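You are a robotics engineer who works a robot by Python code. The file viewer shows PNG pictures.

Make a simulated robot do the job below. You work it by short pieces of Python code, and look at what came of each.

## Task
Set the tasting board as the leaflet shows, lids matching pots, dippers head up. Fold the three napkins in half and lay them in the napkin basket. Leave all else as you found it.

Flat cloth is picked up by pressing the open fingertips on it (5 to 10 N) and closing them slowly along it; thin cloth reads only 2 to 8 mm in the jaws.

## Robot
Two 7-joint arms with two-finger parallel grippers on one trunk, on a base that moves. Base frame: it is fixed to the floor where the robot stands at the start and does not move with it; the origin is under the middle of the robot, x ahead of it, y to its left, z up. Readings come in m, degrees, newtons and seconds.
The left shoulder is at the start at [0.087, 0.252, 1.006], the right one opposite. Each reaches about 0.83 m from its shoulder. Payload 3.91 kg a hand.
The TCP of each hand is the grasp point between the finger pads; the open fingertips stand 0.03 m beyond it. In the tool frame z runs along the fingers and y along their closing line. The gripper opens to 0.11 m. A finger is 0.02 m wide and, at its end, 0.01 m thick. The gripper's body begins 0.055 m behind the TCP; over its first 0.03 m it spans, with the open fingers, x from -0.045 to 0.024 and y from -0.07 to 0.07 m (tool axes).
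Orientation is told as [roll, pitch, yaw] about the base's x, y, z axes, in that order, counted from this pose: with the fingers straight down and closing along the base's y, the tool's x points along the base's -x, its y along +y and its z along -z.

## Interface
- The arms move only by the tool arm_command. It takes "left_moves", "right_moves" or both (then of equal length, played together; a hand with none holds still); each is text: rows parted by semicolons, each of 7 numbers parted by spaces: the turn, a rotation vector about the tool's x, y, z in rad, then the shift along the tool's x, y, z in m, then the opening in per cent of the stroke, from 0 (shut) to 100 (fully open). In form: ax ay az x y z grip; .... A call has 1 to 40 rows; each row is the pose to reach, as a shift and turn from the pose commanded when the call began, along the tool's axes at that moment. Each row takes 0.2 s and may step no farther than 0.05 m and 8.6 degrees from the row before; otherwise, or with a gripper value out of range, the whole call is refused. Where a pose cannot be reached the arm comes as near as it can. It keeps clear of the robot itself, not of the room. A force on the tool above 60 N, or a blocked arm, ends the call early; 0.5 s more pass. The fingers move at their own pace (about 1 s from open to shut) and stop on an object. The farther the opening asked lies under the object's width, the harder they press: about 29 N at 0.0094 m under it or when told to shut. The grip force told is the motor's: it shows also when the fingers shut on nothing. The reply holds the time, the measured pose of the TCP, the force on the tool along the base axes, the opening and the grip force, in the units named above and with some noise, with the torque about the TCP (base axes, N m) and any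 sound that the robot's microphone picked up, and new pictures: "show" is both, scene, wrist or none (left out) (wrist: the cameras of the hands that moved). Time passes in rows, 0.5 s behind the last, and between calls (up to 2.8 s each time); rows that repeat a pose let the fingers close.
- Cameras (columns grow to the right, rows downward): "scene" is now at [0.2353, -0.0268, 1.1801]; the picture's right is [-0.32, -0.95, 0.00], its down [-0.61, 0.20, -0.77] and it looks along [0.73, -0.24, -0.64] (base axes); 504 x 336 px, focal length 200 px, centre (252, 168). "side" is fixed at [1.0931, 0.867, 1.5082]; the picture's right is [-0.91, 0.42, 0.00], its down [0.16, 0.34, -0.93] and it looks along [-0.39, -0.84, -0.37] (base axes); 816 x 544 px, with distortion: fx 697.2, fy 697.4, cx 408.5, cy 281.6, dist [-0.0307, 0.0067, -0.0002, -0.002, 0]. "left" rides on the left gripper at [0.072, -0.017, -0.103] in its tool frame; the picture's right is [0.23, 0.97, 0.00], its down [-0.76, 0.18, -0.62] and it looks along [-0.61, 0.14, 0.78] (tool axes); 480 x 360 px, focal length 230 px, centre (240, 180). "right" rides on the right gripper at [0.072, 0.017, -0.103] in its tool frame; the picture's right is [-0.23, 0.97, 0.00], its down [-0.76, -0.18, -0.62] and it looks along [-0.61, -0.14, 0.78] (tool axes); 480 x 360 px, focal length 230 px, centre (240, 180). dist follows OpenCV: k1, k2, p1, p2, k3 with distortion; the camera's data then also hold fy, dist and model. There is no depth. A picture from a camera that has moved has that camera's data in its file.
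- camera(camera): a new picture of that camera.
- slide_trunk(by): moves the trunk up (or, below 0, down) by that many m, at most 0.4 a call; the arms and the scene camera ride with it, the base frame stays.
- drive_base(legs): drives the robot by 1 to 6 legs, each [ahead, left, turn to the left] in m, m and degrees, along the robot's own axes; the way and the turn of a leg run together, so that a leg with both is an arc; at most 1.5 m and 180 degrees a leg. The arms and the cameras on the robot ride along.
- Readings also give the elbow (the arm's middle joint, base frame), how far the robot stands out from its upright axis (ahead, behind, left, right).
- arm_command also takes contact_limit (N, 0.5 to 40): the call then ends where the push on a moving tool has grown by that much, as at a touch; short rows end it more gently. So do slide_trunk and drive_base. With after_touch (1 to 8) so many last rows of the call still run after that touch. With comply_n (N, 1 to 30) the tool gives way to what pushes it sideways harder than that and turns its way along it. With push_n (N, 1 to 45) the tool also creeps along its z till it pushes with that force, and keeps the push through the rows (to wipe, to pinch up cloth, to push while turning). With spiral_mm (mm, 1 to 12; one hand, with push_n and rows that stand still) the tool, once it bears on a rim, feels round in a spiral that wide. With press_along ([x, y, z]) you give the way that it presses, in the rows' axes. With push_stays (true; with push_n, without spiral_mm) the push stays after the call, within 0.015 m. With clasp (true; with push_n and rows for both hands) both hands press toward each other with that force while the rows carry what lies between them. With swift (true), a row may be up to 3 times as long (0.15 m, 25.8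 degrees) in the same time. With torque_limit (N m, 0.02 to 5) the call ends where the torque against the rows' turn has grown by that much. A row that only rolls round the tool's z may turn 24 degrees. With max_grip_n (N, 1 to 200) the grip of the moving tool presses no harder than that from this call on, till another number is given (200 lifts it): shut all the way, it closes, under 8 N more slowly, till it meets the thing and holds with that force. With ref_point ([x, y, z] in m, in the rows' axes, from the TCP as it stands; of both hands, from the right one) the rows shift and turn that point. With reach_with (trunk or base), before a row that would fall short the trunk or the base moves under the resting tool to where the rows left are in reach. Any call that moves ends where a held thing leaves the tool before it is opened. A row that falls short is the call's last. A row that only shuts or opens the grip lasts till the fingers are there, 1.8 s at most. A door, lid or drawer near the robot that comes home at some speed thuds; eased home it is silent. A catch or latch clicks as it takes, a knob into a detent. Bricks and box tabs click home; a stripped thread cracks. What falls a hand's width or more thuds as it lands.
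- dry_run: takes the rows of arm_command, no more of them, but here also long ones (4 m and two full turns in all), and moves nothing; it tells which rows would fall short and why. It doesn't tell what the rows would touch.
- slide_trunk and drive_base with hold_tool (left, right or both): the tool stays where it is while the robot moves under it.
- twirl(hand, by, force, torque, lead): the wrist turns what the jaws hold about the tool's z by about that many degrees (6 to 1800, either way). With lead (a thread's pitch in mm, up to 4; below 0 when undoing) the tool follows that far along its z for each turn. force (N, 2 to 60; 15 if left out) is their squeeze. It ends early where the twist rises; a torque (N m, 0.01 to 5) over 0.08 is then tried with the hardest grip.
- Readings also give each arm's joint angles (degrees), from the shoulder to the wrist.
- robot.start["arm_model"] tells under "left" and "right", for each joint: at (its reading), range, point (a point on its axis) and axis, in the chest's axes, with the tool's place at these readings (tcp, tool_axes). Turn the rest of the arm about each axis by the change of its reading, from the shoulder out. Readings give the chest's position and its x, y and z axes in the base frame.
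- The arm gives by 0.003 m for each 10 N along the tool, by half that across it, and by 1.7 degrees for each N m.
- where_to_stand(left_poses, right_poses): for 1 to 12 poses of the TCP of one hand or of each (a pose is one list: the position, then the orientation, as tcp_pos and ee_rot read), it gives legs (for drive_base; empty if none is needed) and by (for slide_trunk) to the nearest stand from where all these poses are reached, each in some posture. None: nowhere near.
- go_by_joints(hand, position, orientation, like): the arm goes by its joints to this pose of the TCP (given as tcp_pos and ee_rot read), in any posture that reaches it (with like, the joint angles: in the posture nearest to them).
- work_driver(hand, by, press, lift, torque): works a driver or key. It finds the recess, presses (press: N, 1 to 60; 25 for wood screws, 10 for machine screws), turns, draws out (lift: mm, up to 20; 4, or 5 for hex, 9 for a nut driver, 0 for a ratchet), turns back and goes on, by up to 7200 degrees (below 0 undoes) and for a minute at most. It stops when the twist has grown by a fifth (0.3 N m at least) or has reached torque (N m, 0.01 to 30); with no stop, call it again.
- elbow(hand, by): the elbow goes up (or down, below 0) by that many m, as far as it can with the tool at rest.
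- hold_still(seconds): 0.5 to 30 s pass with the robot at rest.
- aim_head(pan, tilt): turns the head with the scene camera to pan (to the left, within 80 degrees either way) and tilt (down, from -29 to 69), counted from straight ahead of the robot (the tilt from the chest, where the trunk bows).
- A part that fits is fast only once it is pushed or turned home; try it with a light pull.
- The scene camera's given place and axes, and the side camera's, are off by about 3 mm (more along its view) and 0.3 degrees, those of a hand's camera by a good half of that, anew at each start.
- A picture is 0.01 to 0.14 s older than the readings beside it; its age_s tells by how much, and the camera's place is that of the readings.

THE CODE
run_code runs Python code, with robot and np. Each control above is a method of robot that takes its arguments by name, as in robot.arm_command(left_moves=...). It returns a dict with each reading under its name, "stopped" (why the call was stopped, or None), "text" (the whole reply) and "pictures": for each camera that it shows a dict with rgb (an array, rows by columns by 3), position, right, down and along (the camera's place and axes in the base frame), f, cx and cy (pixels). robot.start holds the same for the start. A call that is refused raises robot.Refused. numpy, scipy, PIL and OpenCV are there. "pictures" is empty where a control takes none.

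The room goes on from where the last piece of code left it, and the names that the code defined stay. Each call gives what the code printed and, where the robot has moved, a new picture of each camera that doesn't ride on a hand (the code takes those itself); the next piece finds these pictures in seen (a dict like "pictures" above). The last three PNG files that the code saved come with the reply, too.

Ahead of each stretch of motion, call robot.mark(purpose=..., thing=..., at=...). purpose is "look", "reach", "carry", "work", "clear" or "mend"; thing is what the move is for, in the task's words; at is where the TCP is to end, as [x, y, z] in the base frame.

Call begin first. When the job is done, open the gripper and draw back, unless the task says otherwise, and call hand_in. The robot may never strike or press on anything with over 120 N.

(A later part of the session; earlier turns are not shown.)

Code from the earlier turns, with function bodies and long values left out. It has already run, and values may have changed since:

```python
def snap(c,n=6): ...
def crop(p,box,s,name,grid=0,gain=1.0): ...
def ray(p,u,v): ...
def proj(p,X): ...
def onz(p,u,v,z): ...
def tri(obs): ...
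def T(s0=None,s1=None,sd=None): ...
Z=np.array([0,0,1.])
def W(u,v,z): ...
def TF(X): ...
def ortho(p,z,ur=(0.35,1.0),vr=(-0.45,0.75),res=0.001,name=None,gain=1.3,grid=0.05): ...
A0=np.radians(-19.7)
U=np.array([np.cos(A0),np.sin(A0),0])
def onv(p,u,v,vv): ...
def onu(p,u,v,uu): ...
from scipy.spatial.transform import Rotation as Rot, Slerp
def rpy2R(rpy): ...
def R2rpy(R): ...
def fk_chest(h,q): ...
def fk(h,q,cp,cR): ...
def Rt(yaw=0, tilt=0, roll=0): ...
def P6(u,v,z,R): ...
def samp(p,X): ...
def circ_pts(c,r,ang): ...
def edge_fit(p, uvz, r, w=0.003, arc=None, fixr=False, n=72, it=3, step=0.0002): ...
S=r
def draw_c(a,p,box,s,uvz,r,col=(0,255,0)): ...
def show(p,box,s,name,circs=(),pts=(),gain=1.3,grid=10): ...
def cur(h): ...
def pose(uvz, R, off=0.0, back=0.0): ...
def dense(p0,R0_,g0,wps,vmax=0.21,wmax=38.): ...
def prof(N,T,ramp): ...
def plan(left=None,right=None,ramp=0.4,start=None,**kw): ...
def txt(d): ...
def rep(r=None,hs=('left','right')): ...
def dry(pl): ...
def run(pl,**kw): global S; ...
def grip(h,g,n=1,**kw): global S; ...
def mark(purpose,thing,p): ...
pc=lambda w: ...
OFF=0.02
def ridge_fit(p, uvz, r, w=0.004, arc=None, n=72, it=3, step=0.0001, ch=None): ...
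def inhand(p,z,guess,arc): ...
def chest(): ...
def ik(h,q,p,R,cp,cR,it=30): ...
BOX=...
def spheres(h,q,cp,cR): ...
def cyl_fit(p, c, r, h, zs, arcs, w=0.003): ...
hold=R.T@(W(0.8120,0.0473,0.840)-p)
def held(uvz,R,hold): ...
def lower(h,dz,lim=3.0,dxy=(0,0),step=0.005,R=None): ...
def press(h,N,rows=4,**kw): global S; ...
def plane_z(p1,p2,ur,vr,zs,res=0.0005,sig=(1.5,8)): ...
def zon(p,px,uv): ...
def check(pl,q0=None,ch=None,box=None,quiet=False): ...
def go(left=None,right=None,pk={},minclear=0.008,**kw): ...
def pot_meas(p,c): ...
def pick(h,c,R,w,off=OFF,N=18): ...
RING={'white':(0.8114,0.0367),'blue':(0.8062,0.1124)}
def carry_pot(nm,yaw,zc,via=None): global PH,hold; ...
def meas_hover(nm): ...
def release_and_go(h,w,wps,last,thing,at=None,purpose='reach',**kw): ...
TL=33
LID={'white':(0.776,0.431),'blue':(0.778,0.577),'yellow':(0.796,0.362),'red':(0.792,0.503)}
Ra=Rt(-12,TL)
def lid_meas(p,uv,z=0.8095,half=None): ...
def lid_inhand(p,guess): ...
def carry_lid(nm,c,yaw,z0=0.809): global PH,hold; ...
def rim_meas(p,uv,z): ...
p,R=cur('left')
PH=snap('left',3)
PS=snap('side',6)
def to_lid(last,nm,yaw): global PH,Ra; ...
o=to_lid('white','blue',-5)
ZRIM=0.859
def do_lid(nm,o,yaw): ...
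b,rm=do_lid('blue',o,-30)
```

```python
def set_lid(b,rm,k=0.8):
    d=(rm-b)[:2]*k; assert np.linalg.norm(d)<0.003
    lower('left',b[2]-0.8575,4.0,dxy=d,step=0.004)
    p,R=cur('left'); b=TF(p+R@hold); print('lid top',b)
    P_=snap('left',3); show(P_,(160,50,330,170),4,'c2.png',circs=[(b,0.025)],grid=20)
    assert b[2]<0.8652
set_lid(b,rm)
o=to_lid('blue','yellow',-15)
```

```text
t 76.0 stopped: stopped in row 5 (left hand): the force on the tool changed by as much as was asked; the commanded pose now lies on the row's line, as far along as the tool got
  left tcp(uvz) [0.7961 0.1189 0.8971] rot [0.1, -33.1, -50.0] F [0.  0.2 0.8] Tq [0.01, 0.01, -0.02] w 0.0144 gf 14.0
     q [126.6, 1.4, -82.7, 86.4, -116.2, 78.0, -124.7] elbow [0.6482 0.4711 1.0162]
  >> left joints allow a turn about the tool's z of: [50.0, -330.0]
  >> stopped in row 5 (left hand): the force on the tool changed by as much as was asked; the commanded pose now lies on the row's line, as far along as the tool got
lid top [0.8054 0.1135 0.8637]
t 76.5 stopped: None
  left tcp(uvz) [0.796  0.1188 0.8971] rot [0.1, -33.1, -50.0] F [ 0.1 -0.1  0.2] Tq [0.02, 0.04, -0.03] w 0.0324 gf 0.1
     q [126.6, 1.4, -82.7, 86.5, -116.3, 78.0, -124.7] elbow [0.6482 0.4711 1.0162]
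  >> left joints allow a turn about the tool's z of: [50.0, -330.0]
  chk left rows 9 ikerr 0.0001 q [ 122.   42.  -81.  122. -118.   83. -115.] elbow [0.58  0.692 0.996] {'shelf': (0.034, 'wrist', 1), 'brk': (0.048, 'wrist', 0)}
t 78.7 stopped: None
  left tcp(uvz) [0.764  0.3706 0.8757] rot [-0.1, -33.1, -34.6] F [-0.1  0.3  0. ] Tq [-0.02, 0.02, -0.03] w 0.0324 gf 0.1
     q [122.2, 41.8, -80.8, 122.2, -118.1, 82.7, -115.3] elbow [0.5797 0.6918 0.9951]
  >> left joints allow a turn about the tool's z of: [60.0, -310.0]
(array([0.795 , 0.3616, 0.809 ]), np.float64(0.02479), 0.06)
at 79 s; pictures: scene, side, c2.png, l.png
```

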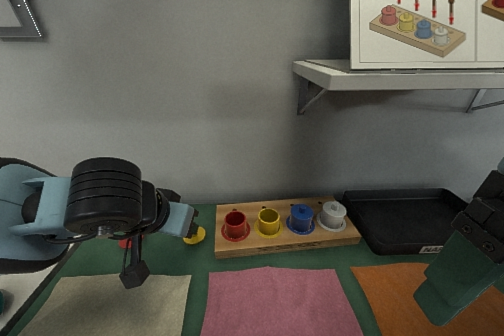

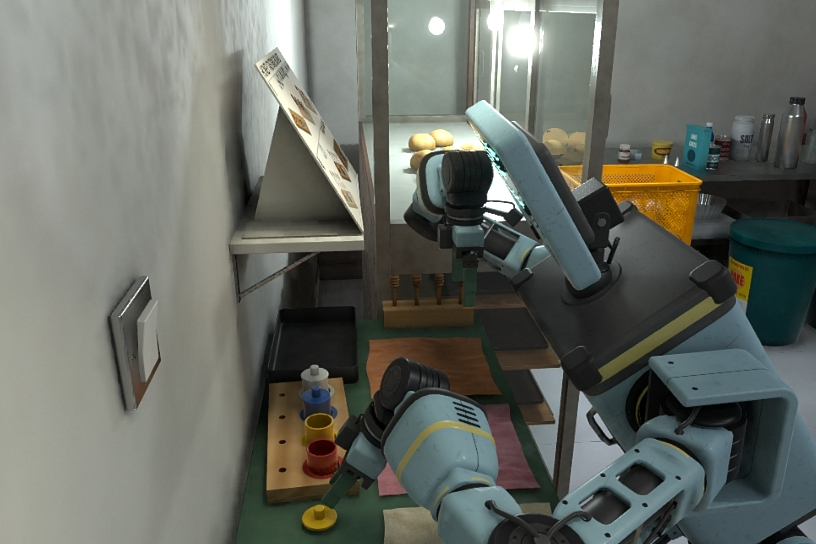

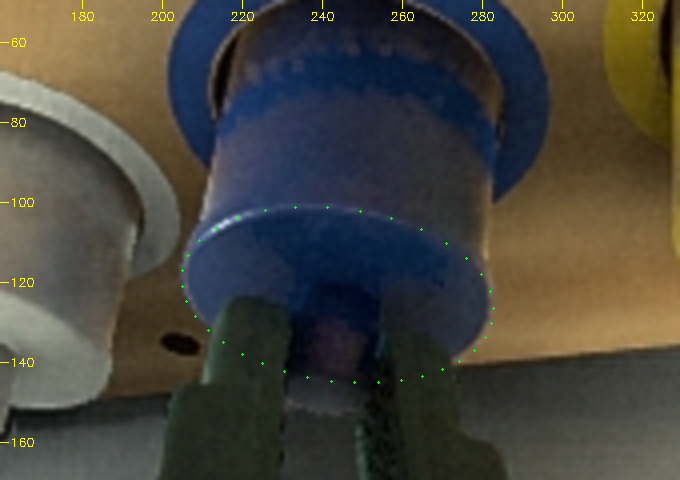

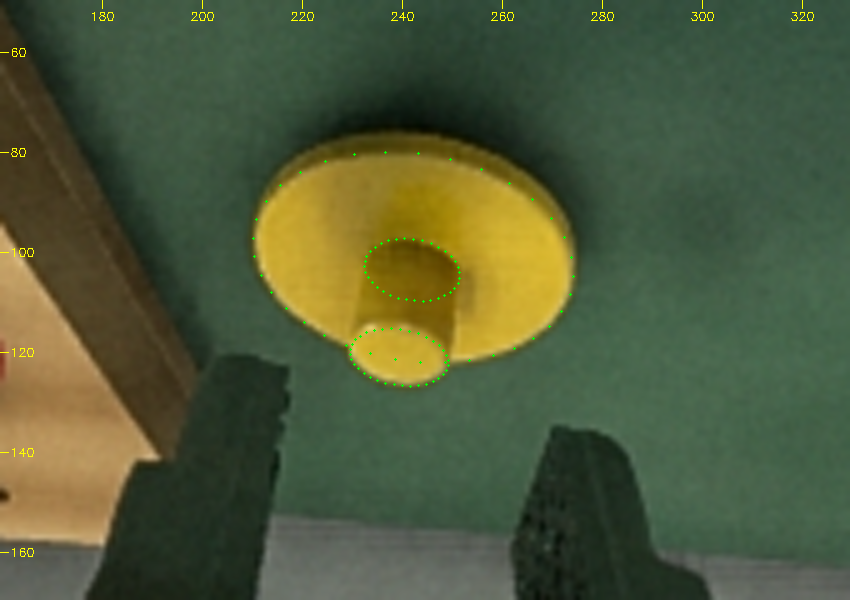

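```python
RING['yellow']=(0.8002,0.1877)
b,rm=do_lid('yellow',o,-20)
```

```text
chk left rows 5 ikerr 0.0000 q [ 119.   40.  -83.  118. -122.   79. -117.] elbow [0.586 0.682 0.978] {}
t 79.9 stopped: None
  left tcp(uvz) [0.7852 0.3639 0.8415] rot [0.0, -33.1, -34.7] F [0.3 0.1 0. ] Tq [0.0, 0.06, -0.04] w 0.0324 gf 0.2
     q [118.7, 39.7, -83.1, 117.6, -122.7, 79.1, -116.6] elbow [0.5852 0.6823 0.977 ]
  >> left joints allow a turn about the tool's z of: [60.0, -330.0]
t 81.1 stopped: None
  left tcp(uvz) [0.7856 0.3639 0.8418] rot [-0.1, -32.6, -34.6] F [0.5 0.1 0.6] Tq [-0.03, 0.01, -0.04] w 0.0144 gf 13.2
     q [118.8, 39.6, -83.0, 117.2, -122.0, 79.2, -116.9] elbow [0.5866 0.6815 0.9779]
  >> left joints allow a turn about the tool's z of: [60.0, -330.0]
  chk left rows 8 ikerr 0.0000 q [ 127.   11.  -81.   98. -117.   85. -114.] elbow [0.646 0.528 1.022] {}
t 83.1 stopped: None
  left tcp(uvz) [0.7891 0.1908 0.9101] rot [0.5, -33.2, -39.9] F [ 0.1  0.3 -0.5] Tq [-0.03, 0.04, -0.06] w 0.0143 gf 13.3
     q [127.6, 10.9, -81.7, 98.3, -117.2, 85.2, -113.8] elbow [0.6465 0.5268 1.023 ]
  >> left joints allow a turn about the tool's z of: [60.0, -320.0]
lid model [0.7989 0.1875 0.8774]
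ring (array([0.7997, 0.1878, 0.8245]), np.float64(0.03327), 0.08)
rim (array([0.7997, 0.1884, 0.859 ]), 0.0205, 0.21)
at 83 s; pictures: scene, side, l.png, c1.png
```

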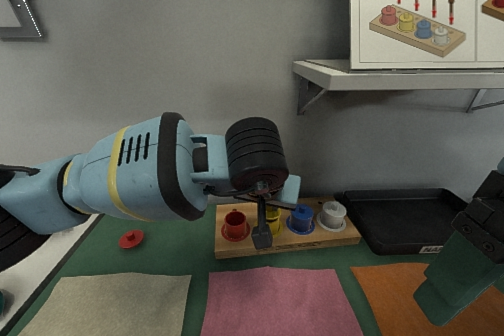

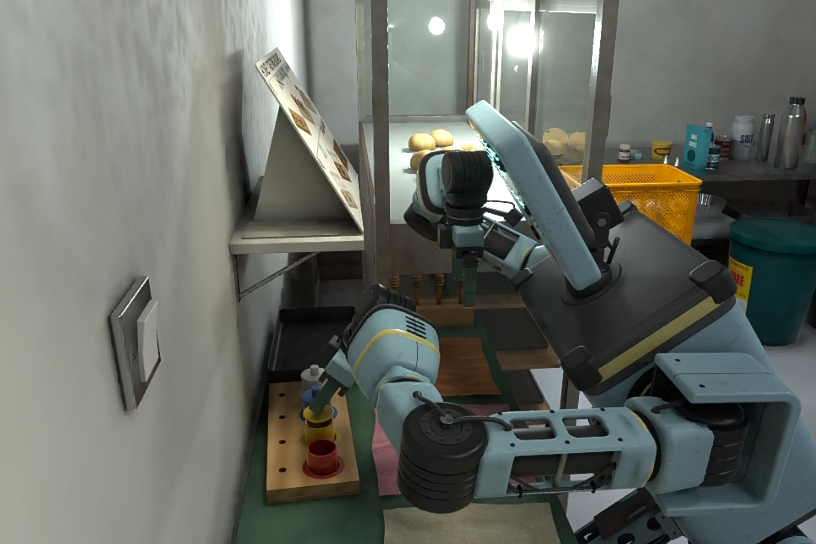

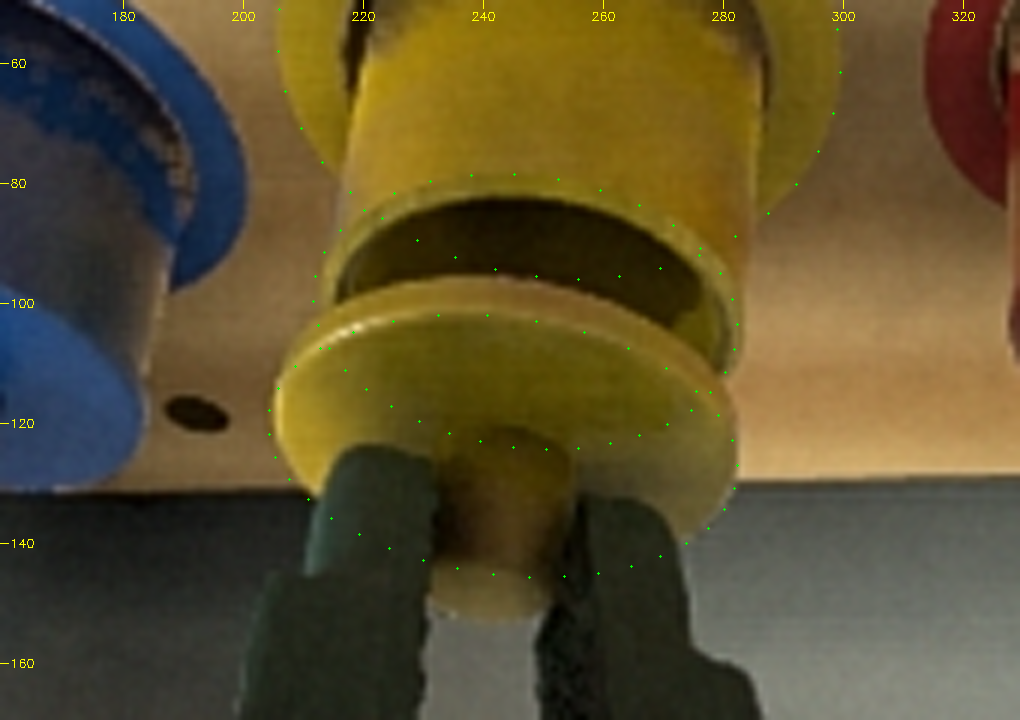

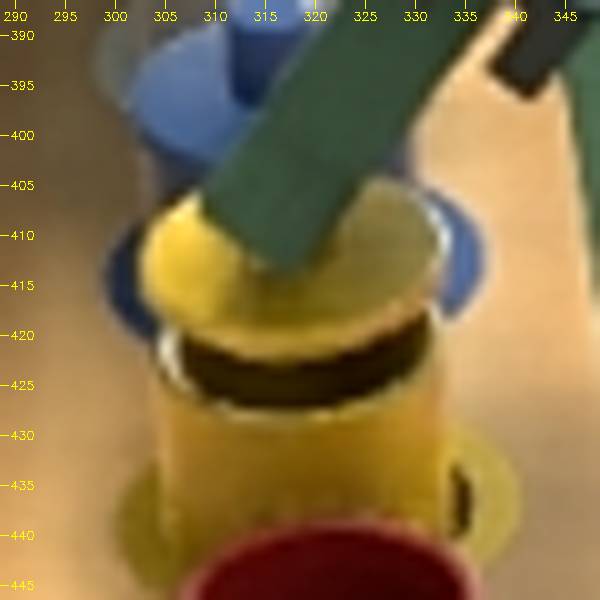

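```python
set_lid(b,rm,0.5)
o=to_lid('yellow','red',-10)
```

```text
t 84.8 stopped: stopped in row 5 (left hand): the force on the tool changed by as much as was asked; the commanded pose now lies on the row's line, as far along as the tool got
  left tcp(uvz) [0.7897 0.1911 0.8966] rot [0.4, -33.2, -39.9] F [-0.1  0.2  0.2] Tq [-0.02, 0.02, -0.03] w 0.0144 gf 13.1
     q [126.5, 11.2, -82.8, 98.7, -118.5, 84.2, -113.3] elbow [0.6456 0.5286 1.016 ]
  >> left joints allow a turn about the tool's z of: [60.0, -320.0]
  >> stopped in row 5 (left hand): the force on the tool changed by as much as was asked; the commanded pose now lies on the row's line, as far along as the tool got
lid top [0.7995 0.1877 0.8639]
t 85.3 stopped: None
  left tcp(uvz) [0.7896 0.191  0.8965] rot [0.4, -33.2, -39.9] F [0.1 0.1 0. ] Tq [-0.01, 0.03, -0.03] w 0.0324 gf 0.1
     q [126.5, 11.2, -82.8, 98.7, -118.5, 84.2, -113.3] elbow [0.6456 0.5286 1.016 ]
  >> left joints allow a turn about the tool's z of: [60.0, -320.0]
  chk left rows 11 ikerr 0.0001 q [ 121.   64.  -79.  126. -113.   76. -128.] elbow [0.483 0.778 0.997] {}
t 88.0 stopped: None
  left tcp(uvz) [0.76   0.5094 0.8745] rot [0.1, -33.1, -29.9] F [-0.1 -0.   0.2] Tq [0.0, 0.03, -0.03] w 0.0324 gf 0.0
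     q [120.8, 64.3, -79.1, 125.6, -113.5, 75.7, -127.8] elbow [0.4819 0.7778 0.997 ]
  >> left joints allow a turn about the tool's z of: [40.0, -320.0]
(array([0.7896, 0.504 , 0.809 ]), np.float64(0.02498), 0.12)
at 88 s; pictures: scene, side, c2.png, l.png
```

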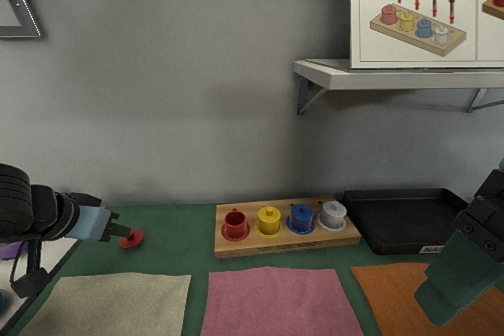

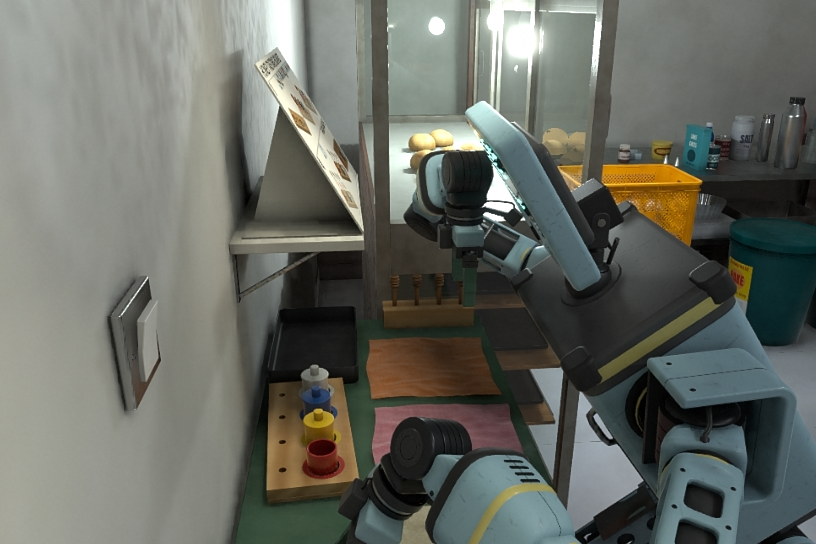

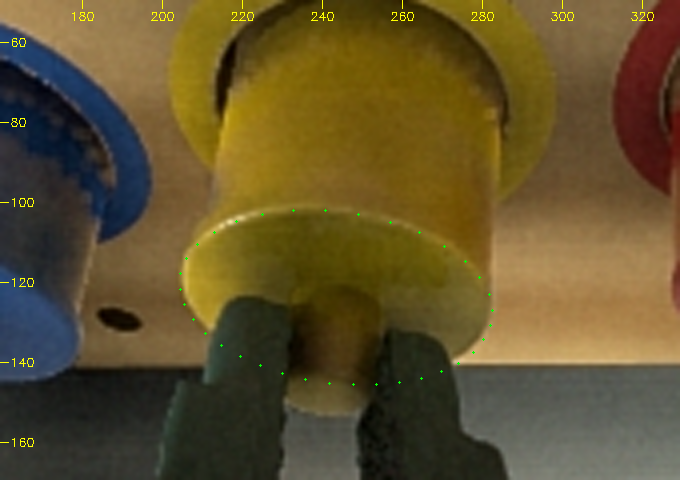

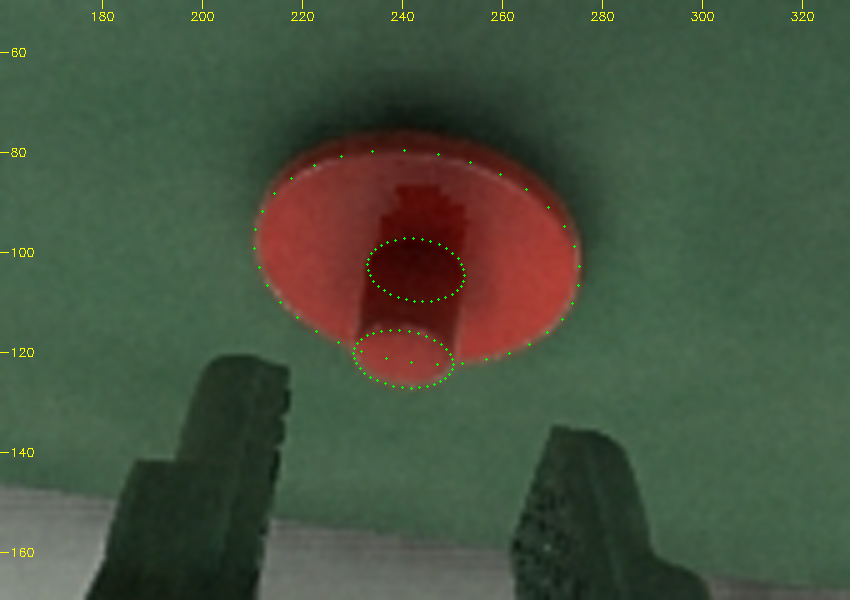

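```python
RING['red']=(0.7945,0.2632)
b,rm=do_lid('red',o,-12)
```

```text
chk left rows 4 ikerr 0.0000 q [ 117.   62.  -81.  122. -118.   72. -128.] elbow [0.493 0.771 0.984] {}
t 89.1 stopped: None
  left tcp(uvz) [0.7794 0.5054 0.8418] rot [-0.4, -33.0, -29.6] F [ 0.1 -0.1  0.4] Tq [0.03, 0.07, -0.02] w 0.0324 gf 0.1
     q [117.0, 62.0, -80.7, 121.7, -117.7, 71.9, -128.0] elbow [0.4929 0.7712 0.983 ]
  >> left joints allow a turn about the tool's z of: [50.0, -340.0]
t 90.3 stopped: None
  left tcp(uvz) [0.7794 0.5059 0.8421] rot [-0.4, -33.0, -29.2] F [ 0.2 -0.2  0.2] Tq [0.03, 0.04, -0.03] w 0.0145 gf 13.8
     q [117.0, 62.0, -80.7, 121.7, -117.8, 72.1, -127.6] elbow [0.4929 0.7712 0.983 ]
  >> left joints allow a turn about the tool's z of: [50.0, -340.0]
  chk left rows 10 ikerr 0.0000 q [ 128.   22.  -81.  108. -117.   89. -108.] elbow [0.633 0.588 1.021] {}
t 92.7 stopped: None
  left tcp(uvz) [0.7837 0.265  0.9106] rot [0.3, -32.7, -31.8] F [-0.   0.4 -0.2] Tq [-0.05, 0.05, -0.06] w 0.0144 gf 14.4
     q [127.2, 21.3, -80.7, 107.7, -116.8, 89.4, -108.0] elbow [0.6336 0.5858 1.0199]
  >> left joints allow a turn about the tool's z of: [70.0, -300.0]
lid model [0.7941 0.263  0.8774]
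ring (array([0.7934, 0.2634, 0.8245]), np.float64(0.03325), 0.04)
rim (array([0.7934, 0.2631, 0.859 ]), 0.0205, 0.15)
at 93 s; pictures: scene, side, l.png, c1.png
```

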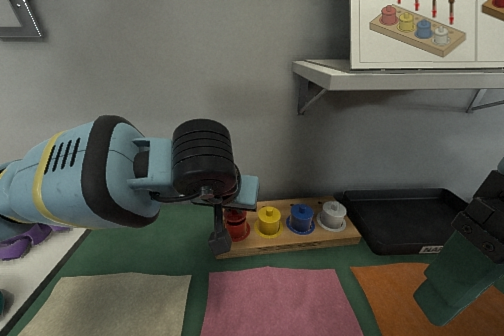

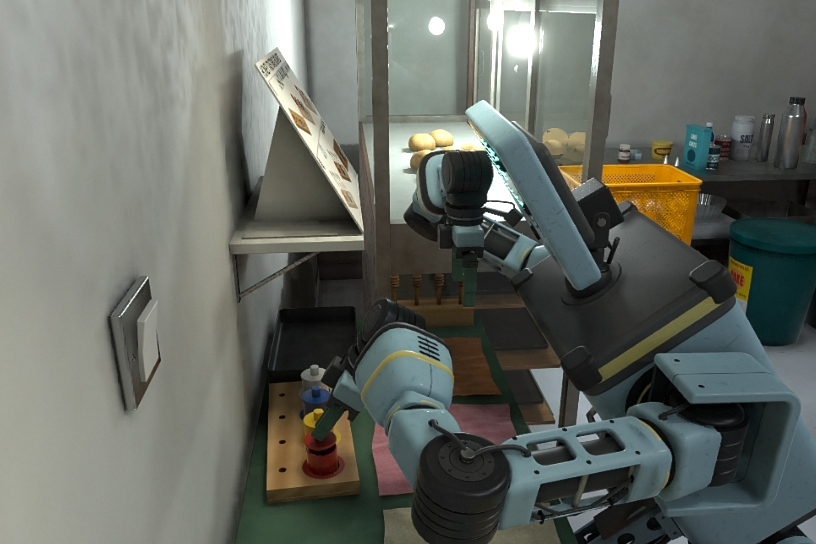

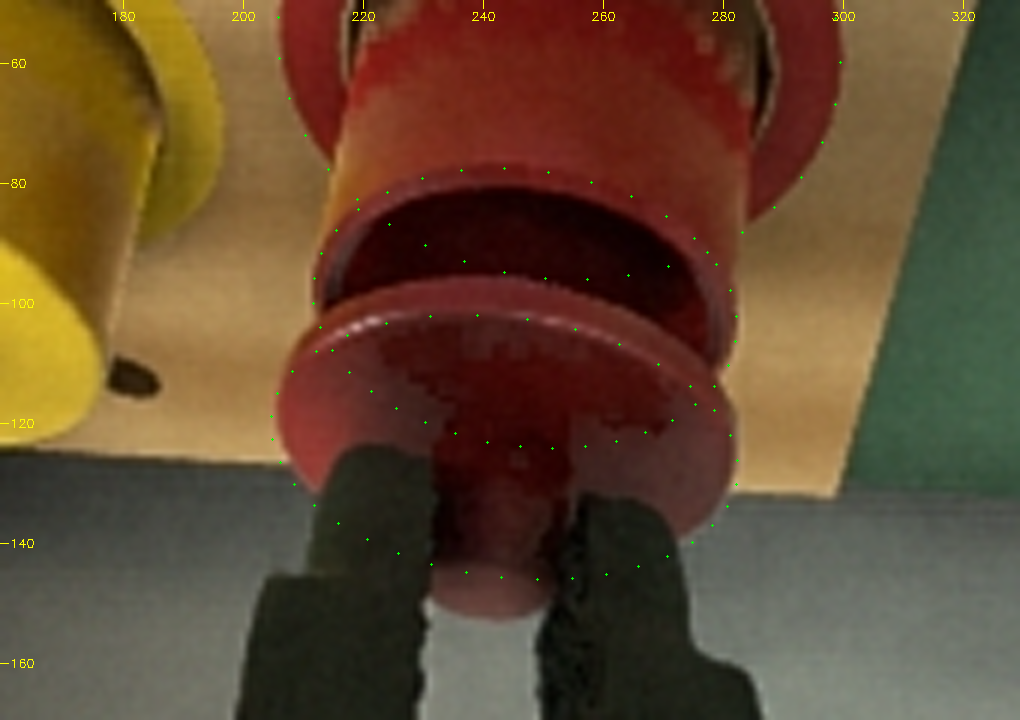

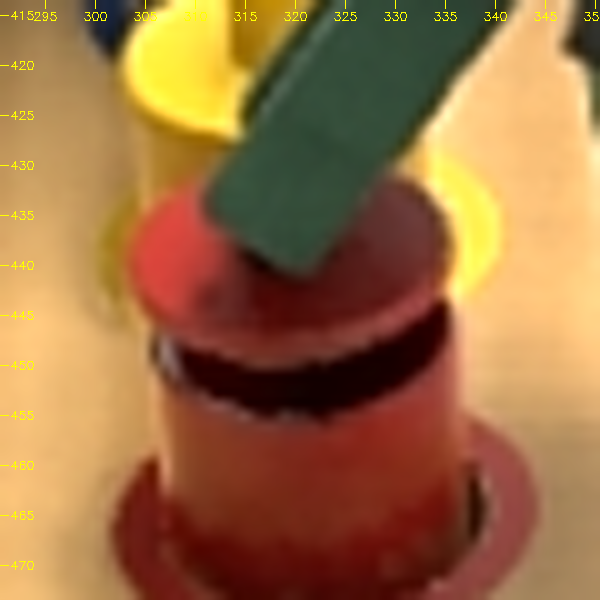

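```python
set_lid(b,rm,1.0)
PR=snap('right',5); crop(PR,(0,0,480,360),3,'r.png',grid=20,gain=1.4)
print(TF(PR['position']))
```

```text
t 94.3 stopped: stopped in row 5 (left hand): the force on the tool changed by as much as was asked; the commanded pose now lies on the row's line, as far along as the tool got
  left tcp(uvz) [0.783  0.2652 0.8974] rot [0.2, -32.7, -31.8] F [0.2 0.2 0.6] Tq [-0.01, 0.05, -0.04] w 0.0145 gf 13.4
     q [126.0, 21.5, -81.7, 108.4, -118.3, 88.6, -107.4] elbow [0.634  0.5871 1.0129]
  >> left joints allow a turn about the tool's z of: [70.0, -300.0]
  >> stopped in row 5 (left hand): the force on the tool changed by as much as was asked; the commanded pose now lies on the row's line, as far along as the tool got
lid top [0.7934 0.2631 0.8642]
[0.4745 0.0647 1.1576]
at 94 s; pictures: scene, side, c2.png, r.png
```

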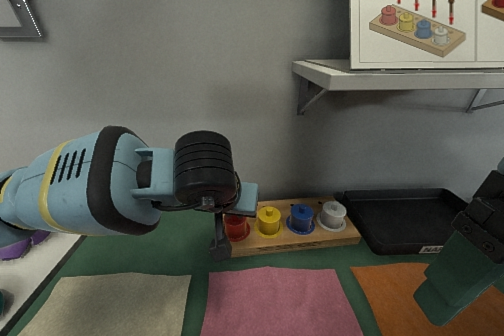

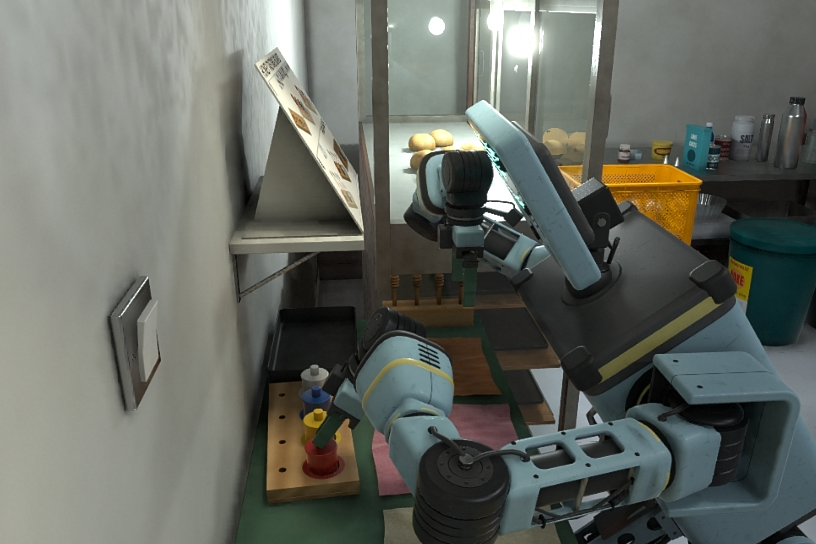

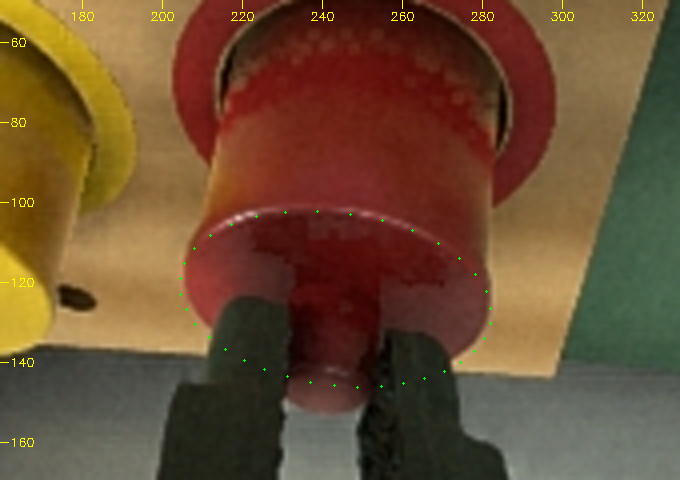

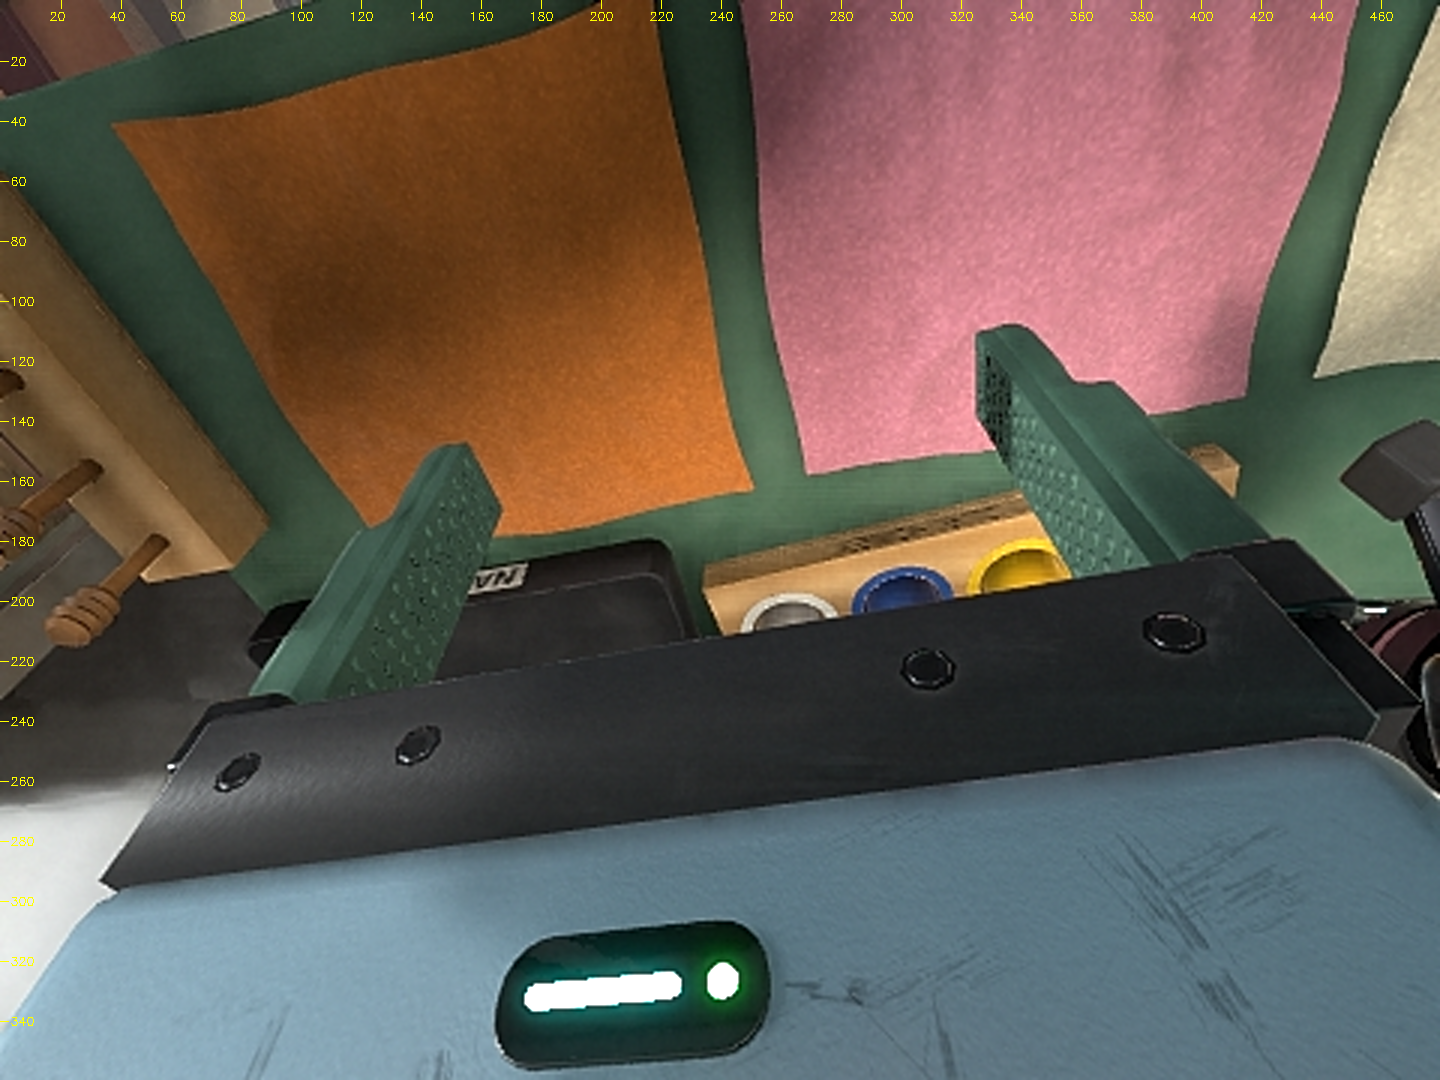

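```python
BOX['rack']=((0.45,0.67),(-0.335,-0.275),(0.80,0.847))
BOX['basket']=((0.735,0.915),(-0.325,-0.02),(0.80,0.845))
BOX['pots']=((0.765,0.84),(0.01,0.29),(0.80,0.881))
BOX['cab']=((0.12,0.70),(-1.2,-0.392),(0,1.6))
cp0=np.array(robot.start['chest position']); cR0=np.array(robot.start['chest axes']).T
def stand(u,v,hd):
    Rz=Rot.from_euler('z',np.degrees(A0)+hd,degrees=True).as_matrix()
    return W(u,v,0)+Rz@np.array([0.0702,0,1.0174]), Rz@cR0
DIP=[(0.484,-0.309),(0.536,-0.311),(0.588,-0.312),(0.640,-0.313)]
HOLE={'white':(0.875,0.0417),'blue':(0.869,0.1172),'yellow':(0.863,0.1928),'red':(0.857,0.2683)}
def simseq(h,q,ch,wps,quiet=True):
    cp,cR=ch; p0,R0_,_,_=fk(h,q,cp,cR)
    t,P,Rr,G=dense(p0,R0_,50,wps); ts=np.linspace(0,t[-1],int(t[-1]/0.25)+2)[1:]
    Pp=np.stack([np.interp(ts,t,P[:,k]) for k in range(3)],1); Rm=Slerp(t,Rr)(np.clip(ts,0,t[-1])).as_matrix()
    names=[n[:3] if n.startswith('brk') else n for n in BOX]; B=np.array(list(BOX.values())); best={};Q=[];E=[]
    for p,R in zip(Pp,Rm):
        q,e=ik(h,q,p,R,cp,cR,it=12); Q.append(q);E.append(e)
        sp=spheres(h,q,cp,cR); C=np.array([TF(s[1]) for s in sp]); r=np.array([s[2] for s in sp])
        dd=np.linalg.norm(np.maximum(0,np.maximum(B[None,:,:,0]-C[:,None],C[:,None]-B[None,:,:,1])),axis=2)-r[:,None]
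        for j,bn in enumerate(names):
            i=dd[:,j].argmin()
            if dd[i,j]<best.get(bn,(0.035,))[0]: best[bn]=(round(float(dd[i,j]),3),sp[i][0])
    Q=np.array(Q); return q,Q.min(0).round(),Q.max(0).round(),round(max(E),4),best
TD=48
def dip_wps(i,nm,yp,yh):
    Rp=Rt(yp,TD);Rh=Rt(yh,TD);d=DIP[i];hl=HOLE[nm];Rm=Rt((yp+yh)/2,TD)
    return [dict(p=pose(d+(0.905,),Rp,0.015,0.05),R=Rp,b=0),dict(p=pose(d+(0.905,),Rp,0.015),R=Rp,b=0),dict(p=pose(d+(0.97,),Rp,0.015),R=Rp),dict(p=pose((0.74,hl[1]-0.05,0.975),Rh,0.015),R=Rh),dict(p=pose(hl+(0.94,),Rh,0.015),R=Rh,b=0),dict(p=pose(hl+(0.907,),Rh,0.015),R=Rh,b=0),dict(p=pose((0.76,hl[1]-0.04,0.97),Rh,0.015),R=Rh)]
import time; t0=time.time()
for st in [(0.2305,0.2324,0),(0.12,0.29,-15),(0.15,0.29,-25),(0.09,0.30,0)]:
  for yp in (-35,-55):
    q=np.array(S['right_joint angles']); print(st,yp)
    for i,nm,yh in [(0,'white',0),(3,'red',15)]:
        q,lo,hi,e,best=simseq('right',q,stand(*st),dip_wps(i,nm,yp,yh)); print('   ',lo,hi,e,best)
print(time.time()-t0)
```

```text
(0.2305, 0.2324, 0) -35
    [ 139.   44.  -98.  111. -126.   71. -157.] [170. 137. -56. 141. -50. 115. -82.] 0.0972 {'cab': (-0.022, 'body'), 'shelf': (0.007, 'wrist')}
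    [ 138.   14.  -98.   97. -127.   71. -121.] [ 153.  111.  -90.  142. -112.   93.  -88.] 0.0182 {'cab': (-0.022, 'elbow'), 'shelf': (0.006, 'fore'), 'brk': (0.022, 'fore')}
(0.2305, 0.2324, 0) -55
    [ 104.   37.  -90.  111. -141.   92. -125.] [170. 126. -35. 143. -50. 115. -80.] 0.0967 {'cab': (-0.022, 'elbow'), 'shelf': (0.009, 'wrist')}
    [  84.   13.  -78.   97. -136.   84. -114.] [ 127.  103.  -27.  144. -118.  115.  -86.] 0.0043 {'cab': (-0.021, 'elbow'), 'shelf': (0.028, 'fore')}
(0.12, 0.29, -15) -35
    [ 119.   11.  -76.   59. -127.   61. -143.] [143.  95. -59. 138. -57. 115. -90.] 0.0001 {'cab': (0.022, 'elbow'), 'shelf': (0.012, 'wrist')}
    [ 118.  -13.  -78.   47. -130.   59. -146.] [ 128.   68.  -71.  110. -123.   83. -120.] 0.0001 {'cab': (0.03, 'elbow')}
(0.12, 0.29, -15) -55
    [ 127.   11.  -82.   59. -131.   58. -141.] [145.  84. -62. 137. -57. 115. -87.] 0.0 {'cab': (0.023, 'elbow'), 'shelf': (0.011, 'wrist')}
    [ 127.  -12.  -85.   47. -136.   57. -145.] [ 133.   59.  -80.  108. -118.   93. -100.] 0.0001 {}
(0.15, 0.29, -25) -35
    [ 113.   -3.  -74.   51. -127.   59. -148.] [142.  83. -59. 136. -60. 114. -91.] 0.0 {'cab': (0.023, 'elbow'), 'shelf': (0.012, 'wrist')}
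    [ 117.  -23.  -87.   43. -132.   53. -147.] [ 136.   54.  -69.  106. -112.   83. -123.] 0.0129 {}
(0.15, 0.29, -25) -55
    [ 124.   -2.  -81.   51. -133.   57. -146.] [143.  71. -61. 135. -59. 115. -87.] 0.0 {'cab': (0.023, 'elbow'), 'shelf': (0.012, 'wrist')}
    [ 125.  -20.  -84.   49. -136.   55. -148.] [ 133.   47.  -79.  105. -117.   92. -101.] 0.0536 {}
(0.09, 0.3, 0) -35
    [ 130.   36.  -91.   74. -124.   59. -134.] [148. 119. -59. 143. -53. 115. -87.] 0.0001 {'shelf': (0.01, 'wrist')}
    [ 129.   13.  -89.   67. -127.   60. -134.] [ 137.   91.  -85.  117. -119.   79. -116.] 0.0 {}
(0.09, 0.3, 0) -55
    [ 140.   35. -106.   73. -133.   51. -130.] [166. 108. -62. 143. -53. 115. -85.] 0.0001 {'shelf': (0.01, 'wrist')}
    [ 139.   13. -114.   67. -132.   52. -130.] [ 158.   81. -101.  116. -109.   89.  -99.] 0.0001 {'shelf': (0.028, 'fore')}
0.7348289489746094
at 94 s; pictures: none, as the robot has not moved
```

```python
def base_now():
    b=S['robot x, y, heading']; t=TF([b[0],b[1],0]); return np.array([t[0],t[1],b[2]-np.degrees(A0)])
def leg_to(u,v,hd):
    b=base_now(); th=np.radians(hd-b[2]); a=np.radians(b[2]); d=np.array([u-b[0],v-b[1]])
    d=np.array([[np.cos(a),np.sin(a)],[-np.sin(a),np.cos(a)]])@d
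    if abs(th)>1e-4: d=np.linalg.solve(np.array([[np.sin(th),-(1-np.cos(th))],[1-np.cos(th),np.sin(th)]])/th,d)
    return [float(d[0]),float(d[1]),float(np.degrees(th))]
def ride(st,p,R):
    # pose that, held now, ends at (p,R) once the base stands at st
    b=base_now(); Rz=Rot.from_euler('z',b[2]-st[2],degrees=True).as_matrix()
    return W(b[0],b[1],0)+Rz@(p-W(st[0],st[1],0)), Rz@R
ST1=(0.115,0.30,-7)
for yp in (-45,):
    q=np.array(S['right_joint angles'])
    for i,nm,yh in [(0,'white',0),(1,'blue',5),(2,'yellow',10),(3,'red',15)]:
        q,lo,hi,e,best=simseq('right',q,stand(*ST1),dip_wps(i,nm,yp,yh)); print('   ',lo,hi,e,best)
pw,Rw=ride(ST1,W(0.575,0.575,0.935),Rt(90,0)); print(TF(pw))
p,R=cur('left')
wps=[dict(p=p-0.022*R[:,2]+0.004*Z-0.008*U,R=R,b=0.015,v=0.14),dict(p=pw,R=Rw,g=pc(0.05))]
release_and_go('left',0.032,wps,'red lid','red lid',purpose='clear')
mark('reach','dippers',W(0.43,0.07,1.054))
lg=leg_to(*ST1); print(lg)
S=robot.drive_base(legs=[lg]); rep(); print(base_now())
```

```text
[ 127.   27.  -86.   71. -129.   60. -136.] [147. 105. -60. 142. -55. 115. -87.] 0.0001 {'shelf': (0.01, 'wrist')}
    [ 127.   20.  -85.   72. -131.   62. -135.] [ 134.   95.  -79.  130. -120.   86. -110.] 0.0 {'shelf': (0.013, 'wrist'), 'brk': (0.02, 'wrist')}
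    [ 127.   13.  -85.   69. -132.   62. -134.] [ 133.   87.  -80.  123. -121.   86. -109.] 0.0 {'shelf': (0.013, 'wrist'), 'brk': (0.029, 'wrist')}
    [ 127.    4.  -85.   63. -132.   61. -136.] [ 133.   79.  -80.  118. -121.   85. -109.] 0.0 {}
[0.6526 0.5731 0.935 ]
t 94.9 stopped: None
  left tcp(uvz) [0.7831 0.2651 0.8973] rot [0.2, -32.7, -31.8] F [0.2 0.2 0.3] Tq [0.0, 0.07, -0.04] w 0.0324 gf 0.0
     q [125.9, 21.5, -81.7, 108.4, -118.3, 88.6, -107.4] elbow [0.634  0.5871 1.0129]
  >> left joints allow a turn about the tool's z of: [70.0, -300.0]
  chk left rows 18 ikerr 0.0001 q [122.  68. -63. 121. -78. 111. -28.] elbow [0.464 0.788 1.01 ] {}
t 99.0 stopped: None
  left tcp(uvz) [0.6531 0.5737 0.9344] rot [-0.4, 0.2, 77.6] F [ 0.2 -0.  -0.1] Tq [0.0, 0.03, -0.01] w 0.0505 gf 0.1
     q [134.0, 69.4, -77.5, 121.1, -76.7, 105.5, -29.5] elbow [0.4525 0.7919 1.0343]
  >> left joints allow a turn about the tool's z of: [140.0, -200.0]
[-0.12073123310774546, 0.05285045145294724, -7.499999999999999]
t 100.7 stopped: None
  left tcp(uvz) [0.5732 0.5744 0.9343] rot [-0.2, 0.0, 70.0] F [ 0.1 -0.1  0.1] Tq [0.01, 0.02, 0.0] w 0.0505 gf 0.1
     q [134.0, 69.2, -77.6, 121.1, -76.7, 105.6, -29.4] elbow [0.405  0.8176 1.034 ]
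  right tcp(uvz) [0.3982 0.0666 1.0537] rot [-0.1, 0.3, -27.0] F [-0.1  0.2 -0.1] Tq [-0.02, 0.0, 0.01] w 0.11 gf 0.1
     q [141.7, 43.4, -55.5, 128.2, -48.6, 115.2, -81.3] elbow [ 0.3832 -0.2039  1.0952]
[ 0.1117  0.2955 -6.9   ]
at 101 s; pictures: scene, side
```

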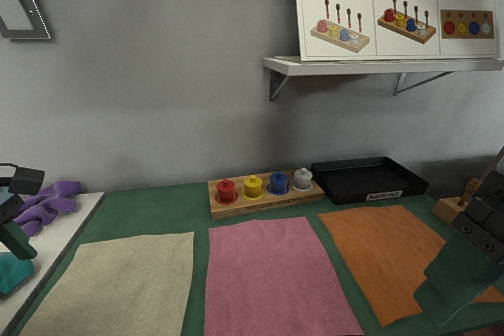

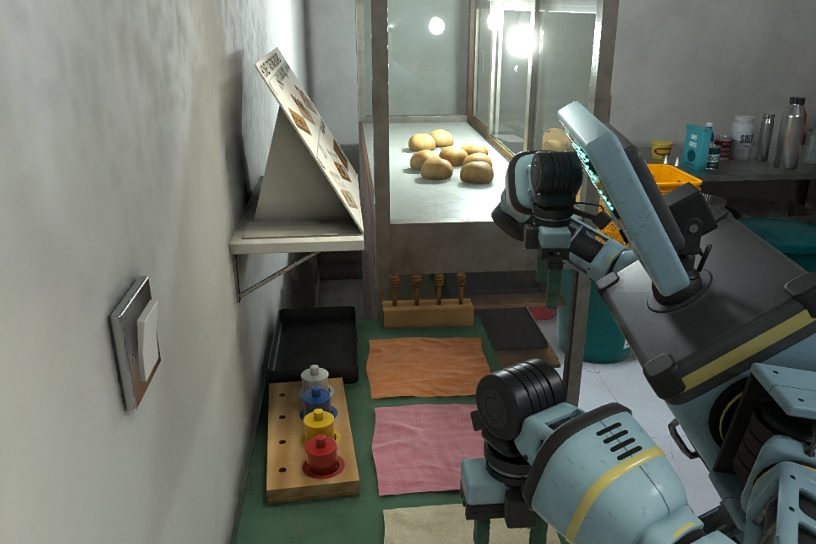

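```python
OD=0.014
Rp=Rt(-48,TD); c=DIP[0]+(0.905,)
mark('reach','dipper',pose(c,Rp,OD))
go(right=[dict(p=pose(c,Rp,OD,0.06),R=Rp,g=pc(0.04))])
PR1=snap('right',5)
show(PR1,(100,0,400,220),5,'r.png',circs=[(d+(z,),r) for d in DIP for z,r in ((0.845,0.005),(0.905,0.0105))],grid=20,gain=1.6)
```

```text
chk right rows 11 ikerr 0.0000 q [ 136.  103.  -82.  139. -124.   91. -108.] elbow [ 0.082 -0.288  1.002] {'cab': (0.034, 'elbow', 6)}
t 103.9 stopped: None
  right tcp(uvz) [ 0.4484 -0.2677  0.9541] rot [0.0, -47.9, -67.6] F [-0.1  0.4 -0.4] Tq [-0.07, -0.02, 0.0] w 0.0415 gf 0.1
     q [133.0, 102.7, -79.4, 138.6, -124.0, 90.2, -107.5] elbow [ 0.0818 -0.2882  1.006 ]
  >> right joints allow a turn about the tool's z of: [280.0, -60.0]
at 104 s; pictures: scene, side, r.png
```

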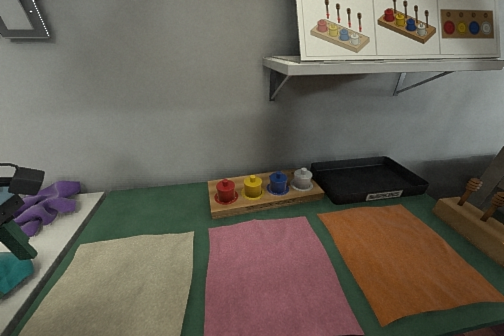

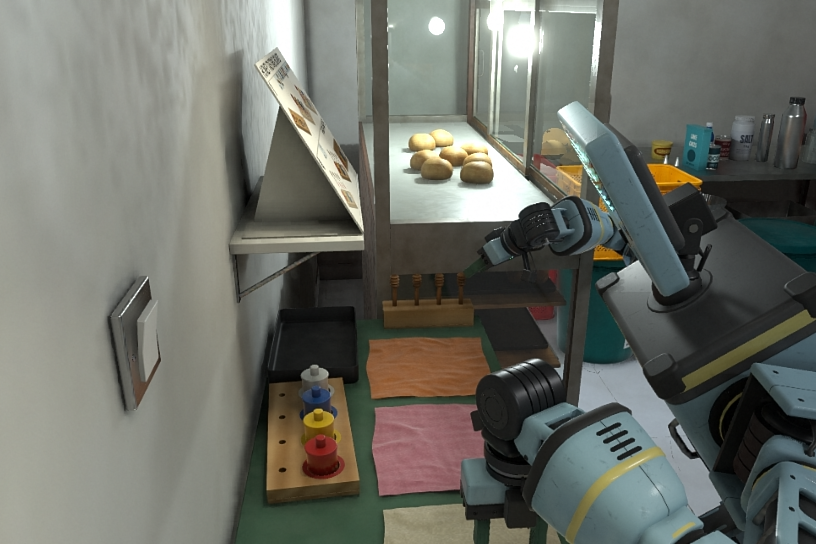

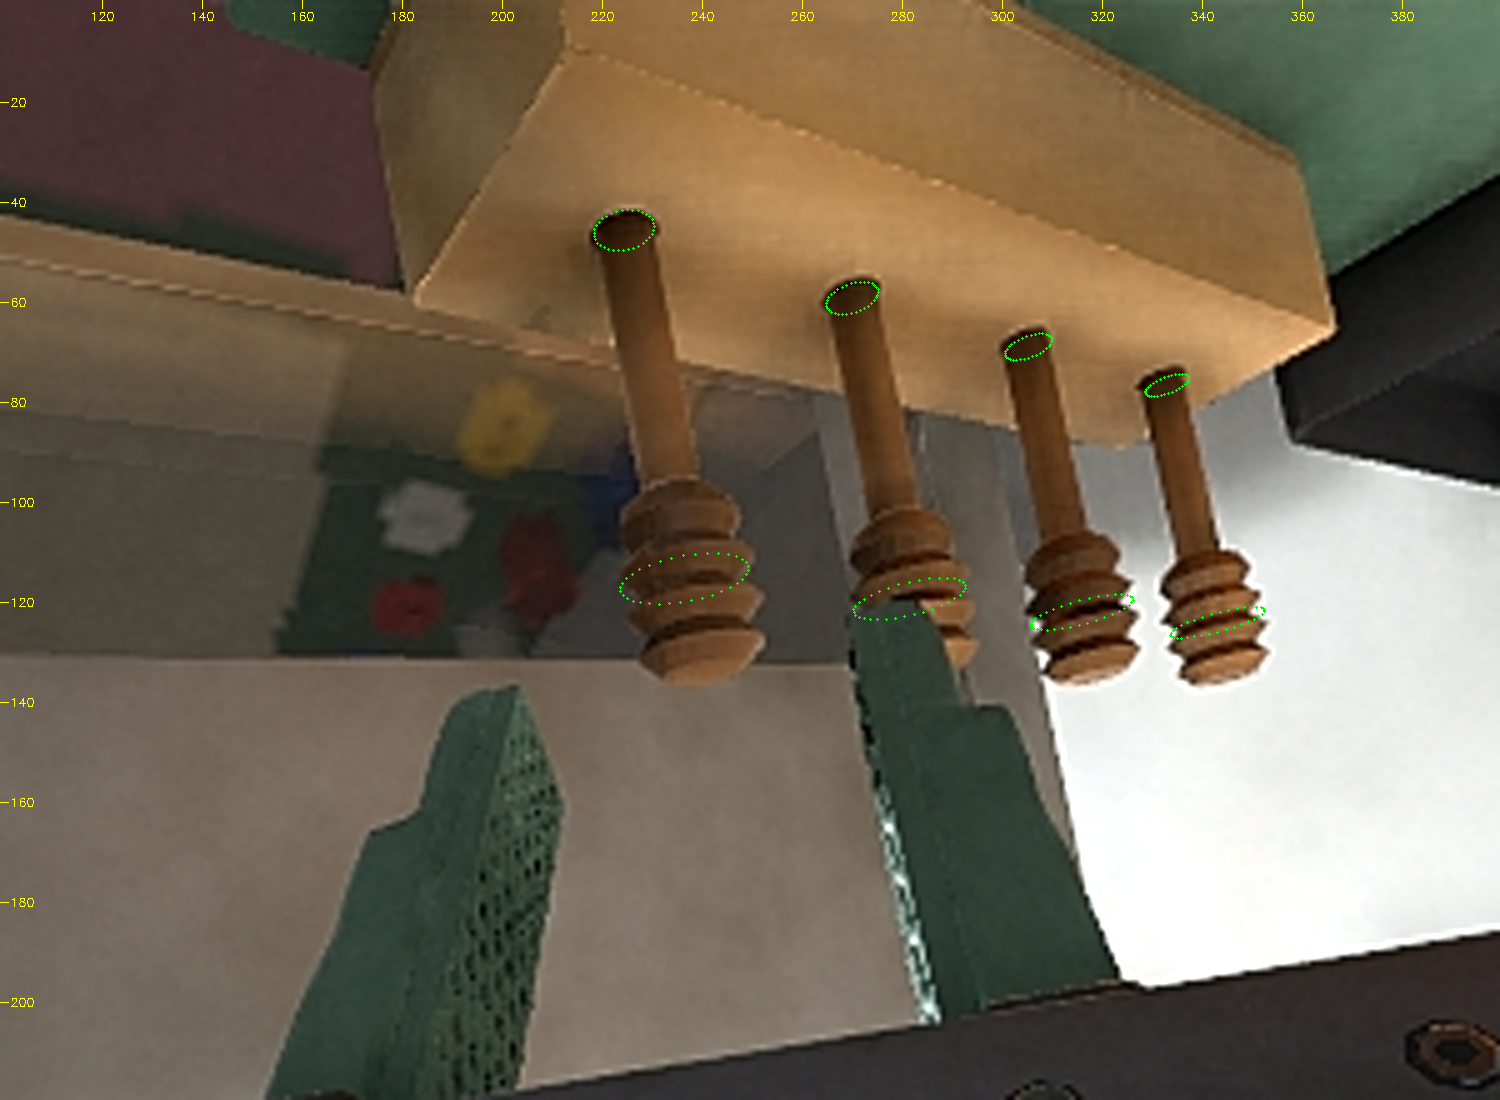

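```python
p,R=cur('right'); w=S['right_gripper_width']/2
pts=[TF(p+R@np.array([x,y,z])) for x in(-.01,.01) for y in (-w-0.01,-w,w,w+0.01) for z in (0.03,)]
show(PR1,(170,90,310,190),10,'c1.png',pts=pts,gain=2.0)
def hole_fit(p,uv,z,r=0.0058,half=80):
    a0=np.degrees(np.arctan2(*(TF(p['position'])[:2]-np.array(uv))[::-1]))
    return edge_fit(p,(uv[0],uv[1],z),r,w=0.002,arc=[(a0-half,a0+half)],fixr=True)
for z in (0.846,0.844): print([hole_fit(PR1,d,z)[0] for d in DIP])
```

```text
[array([ 0.4837, -0.3086,  0.846 ]), array([ 0.5342, -0.3094,  0.846 ]), array([ 0.5845, -0.3105,  0.846 ]), array([ 0.6383, -0.3135,  0.846 ])]
[array([ 0.4853, -0.3109,  0.844 ]), array([ 0.5367, -0.3117,  0.844 ]), array([ 0.5875, -0.3125,  0.844 ]), array([ 0.6377, -0.3129,  0.844 ])]
at 104 s; pictures: c1.png
```

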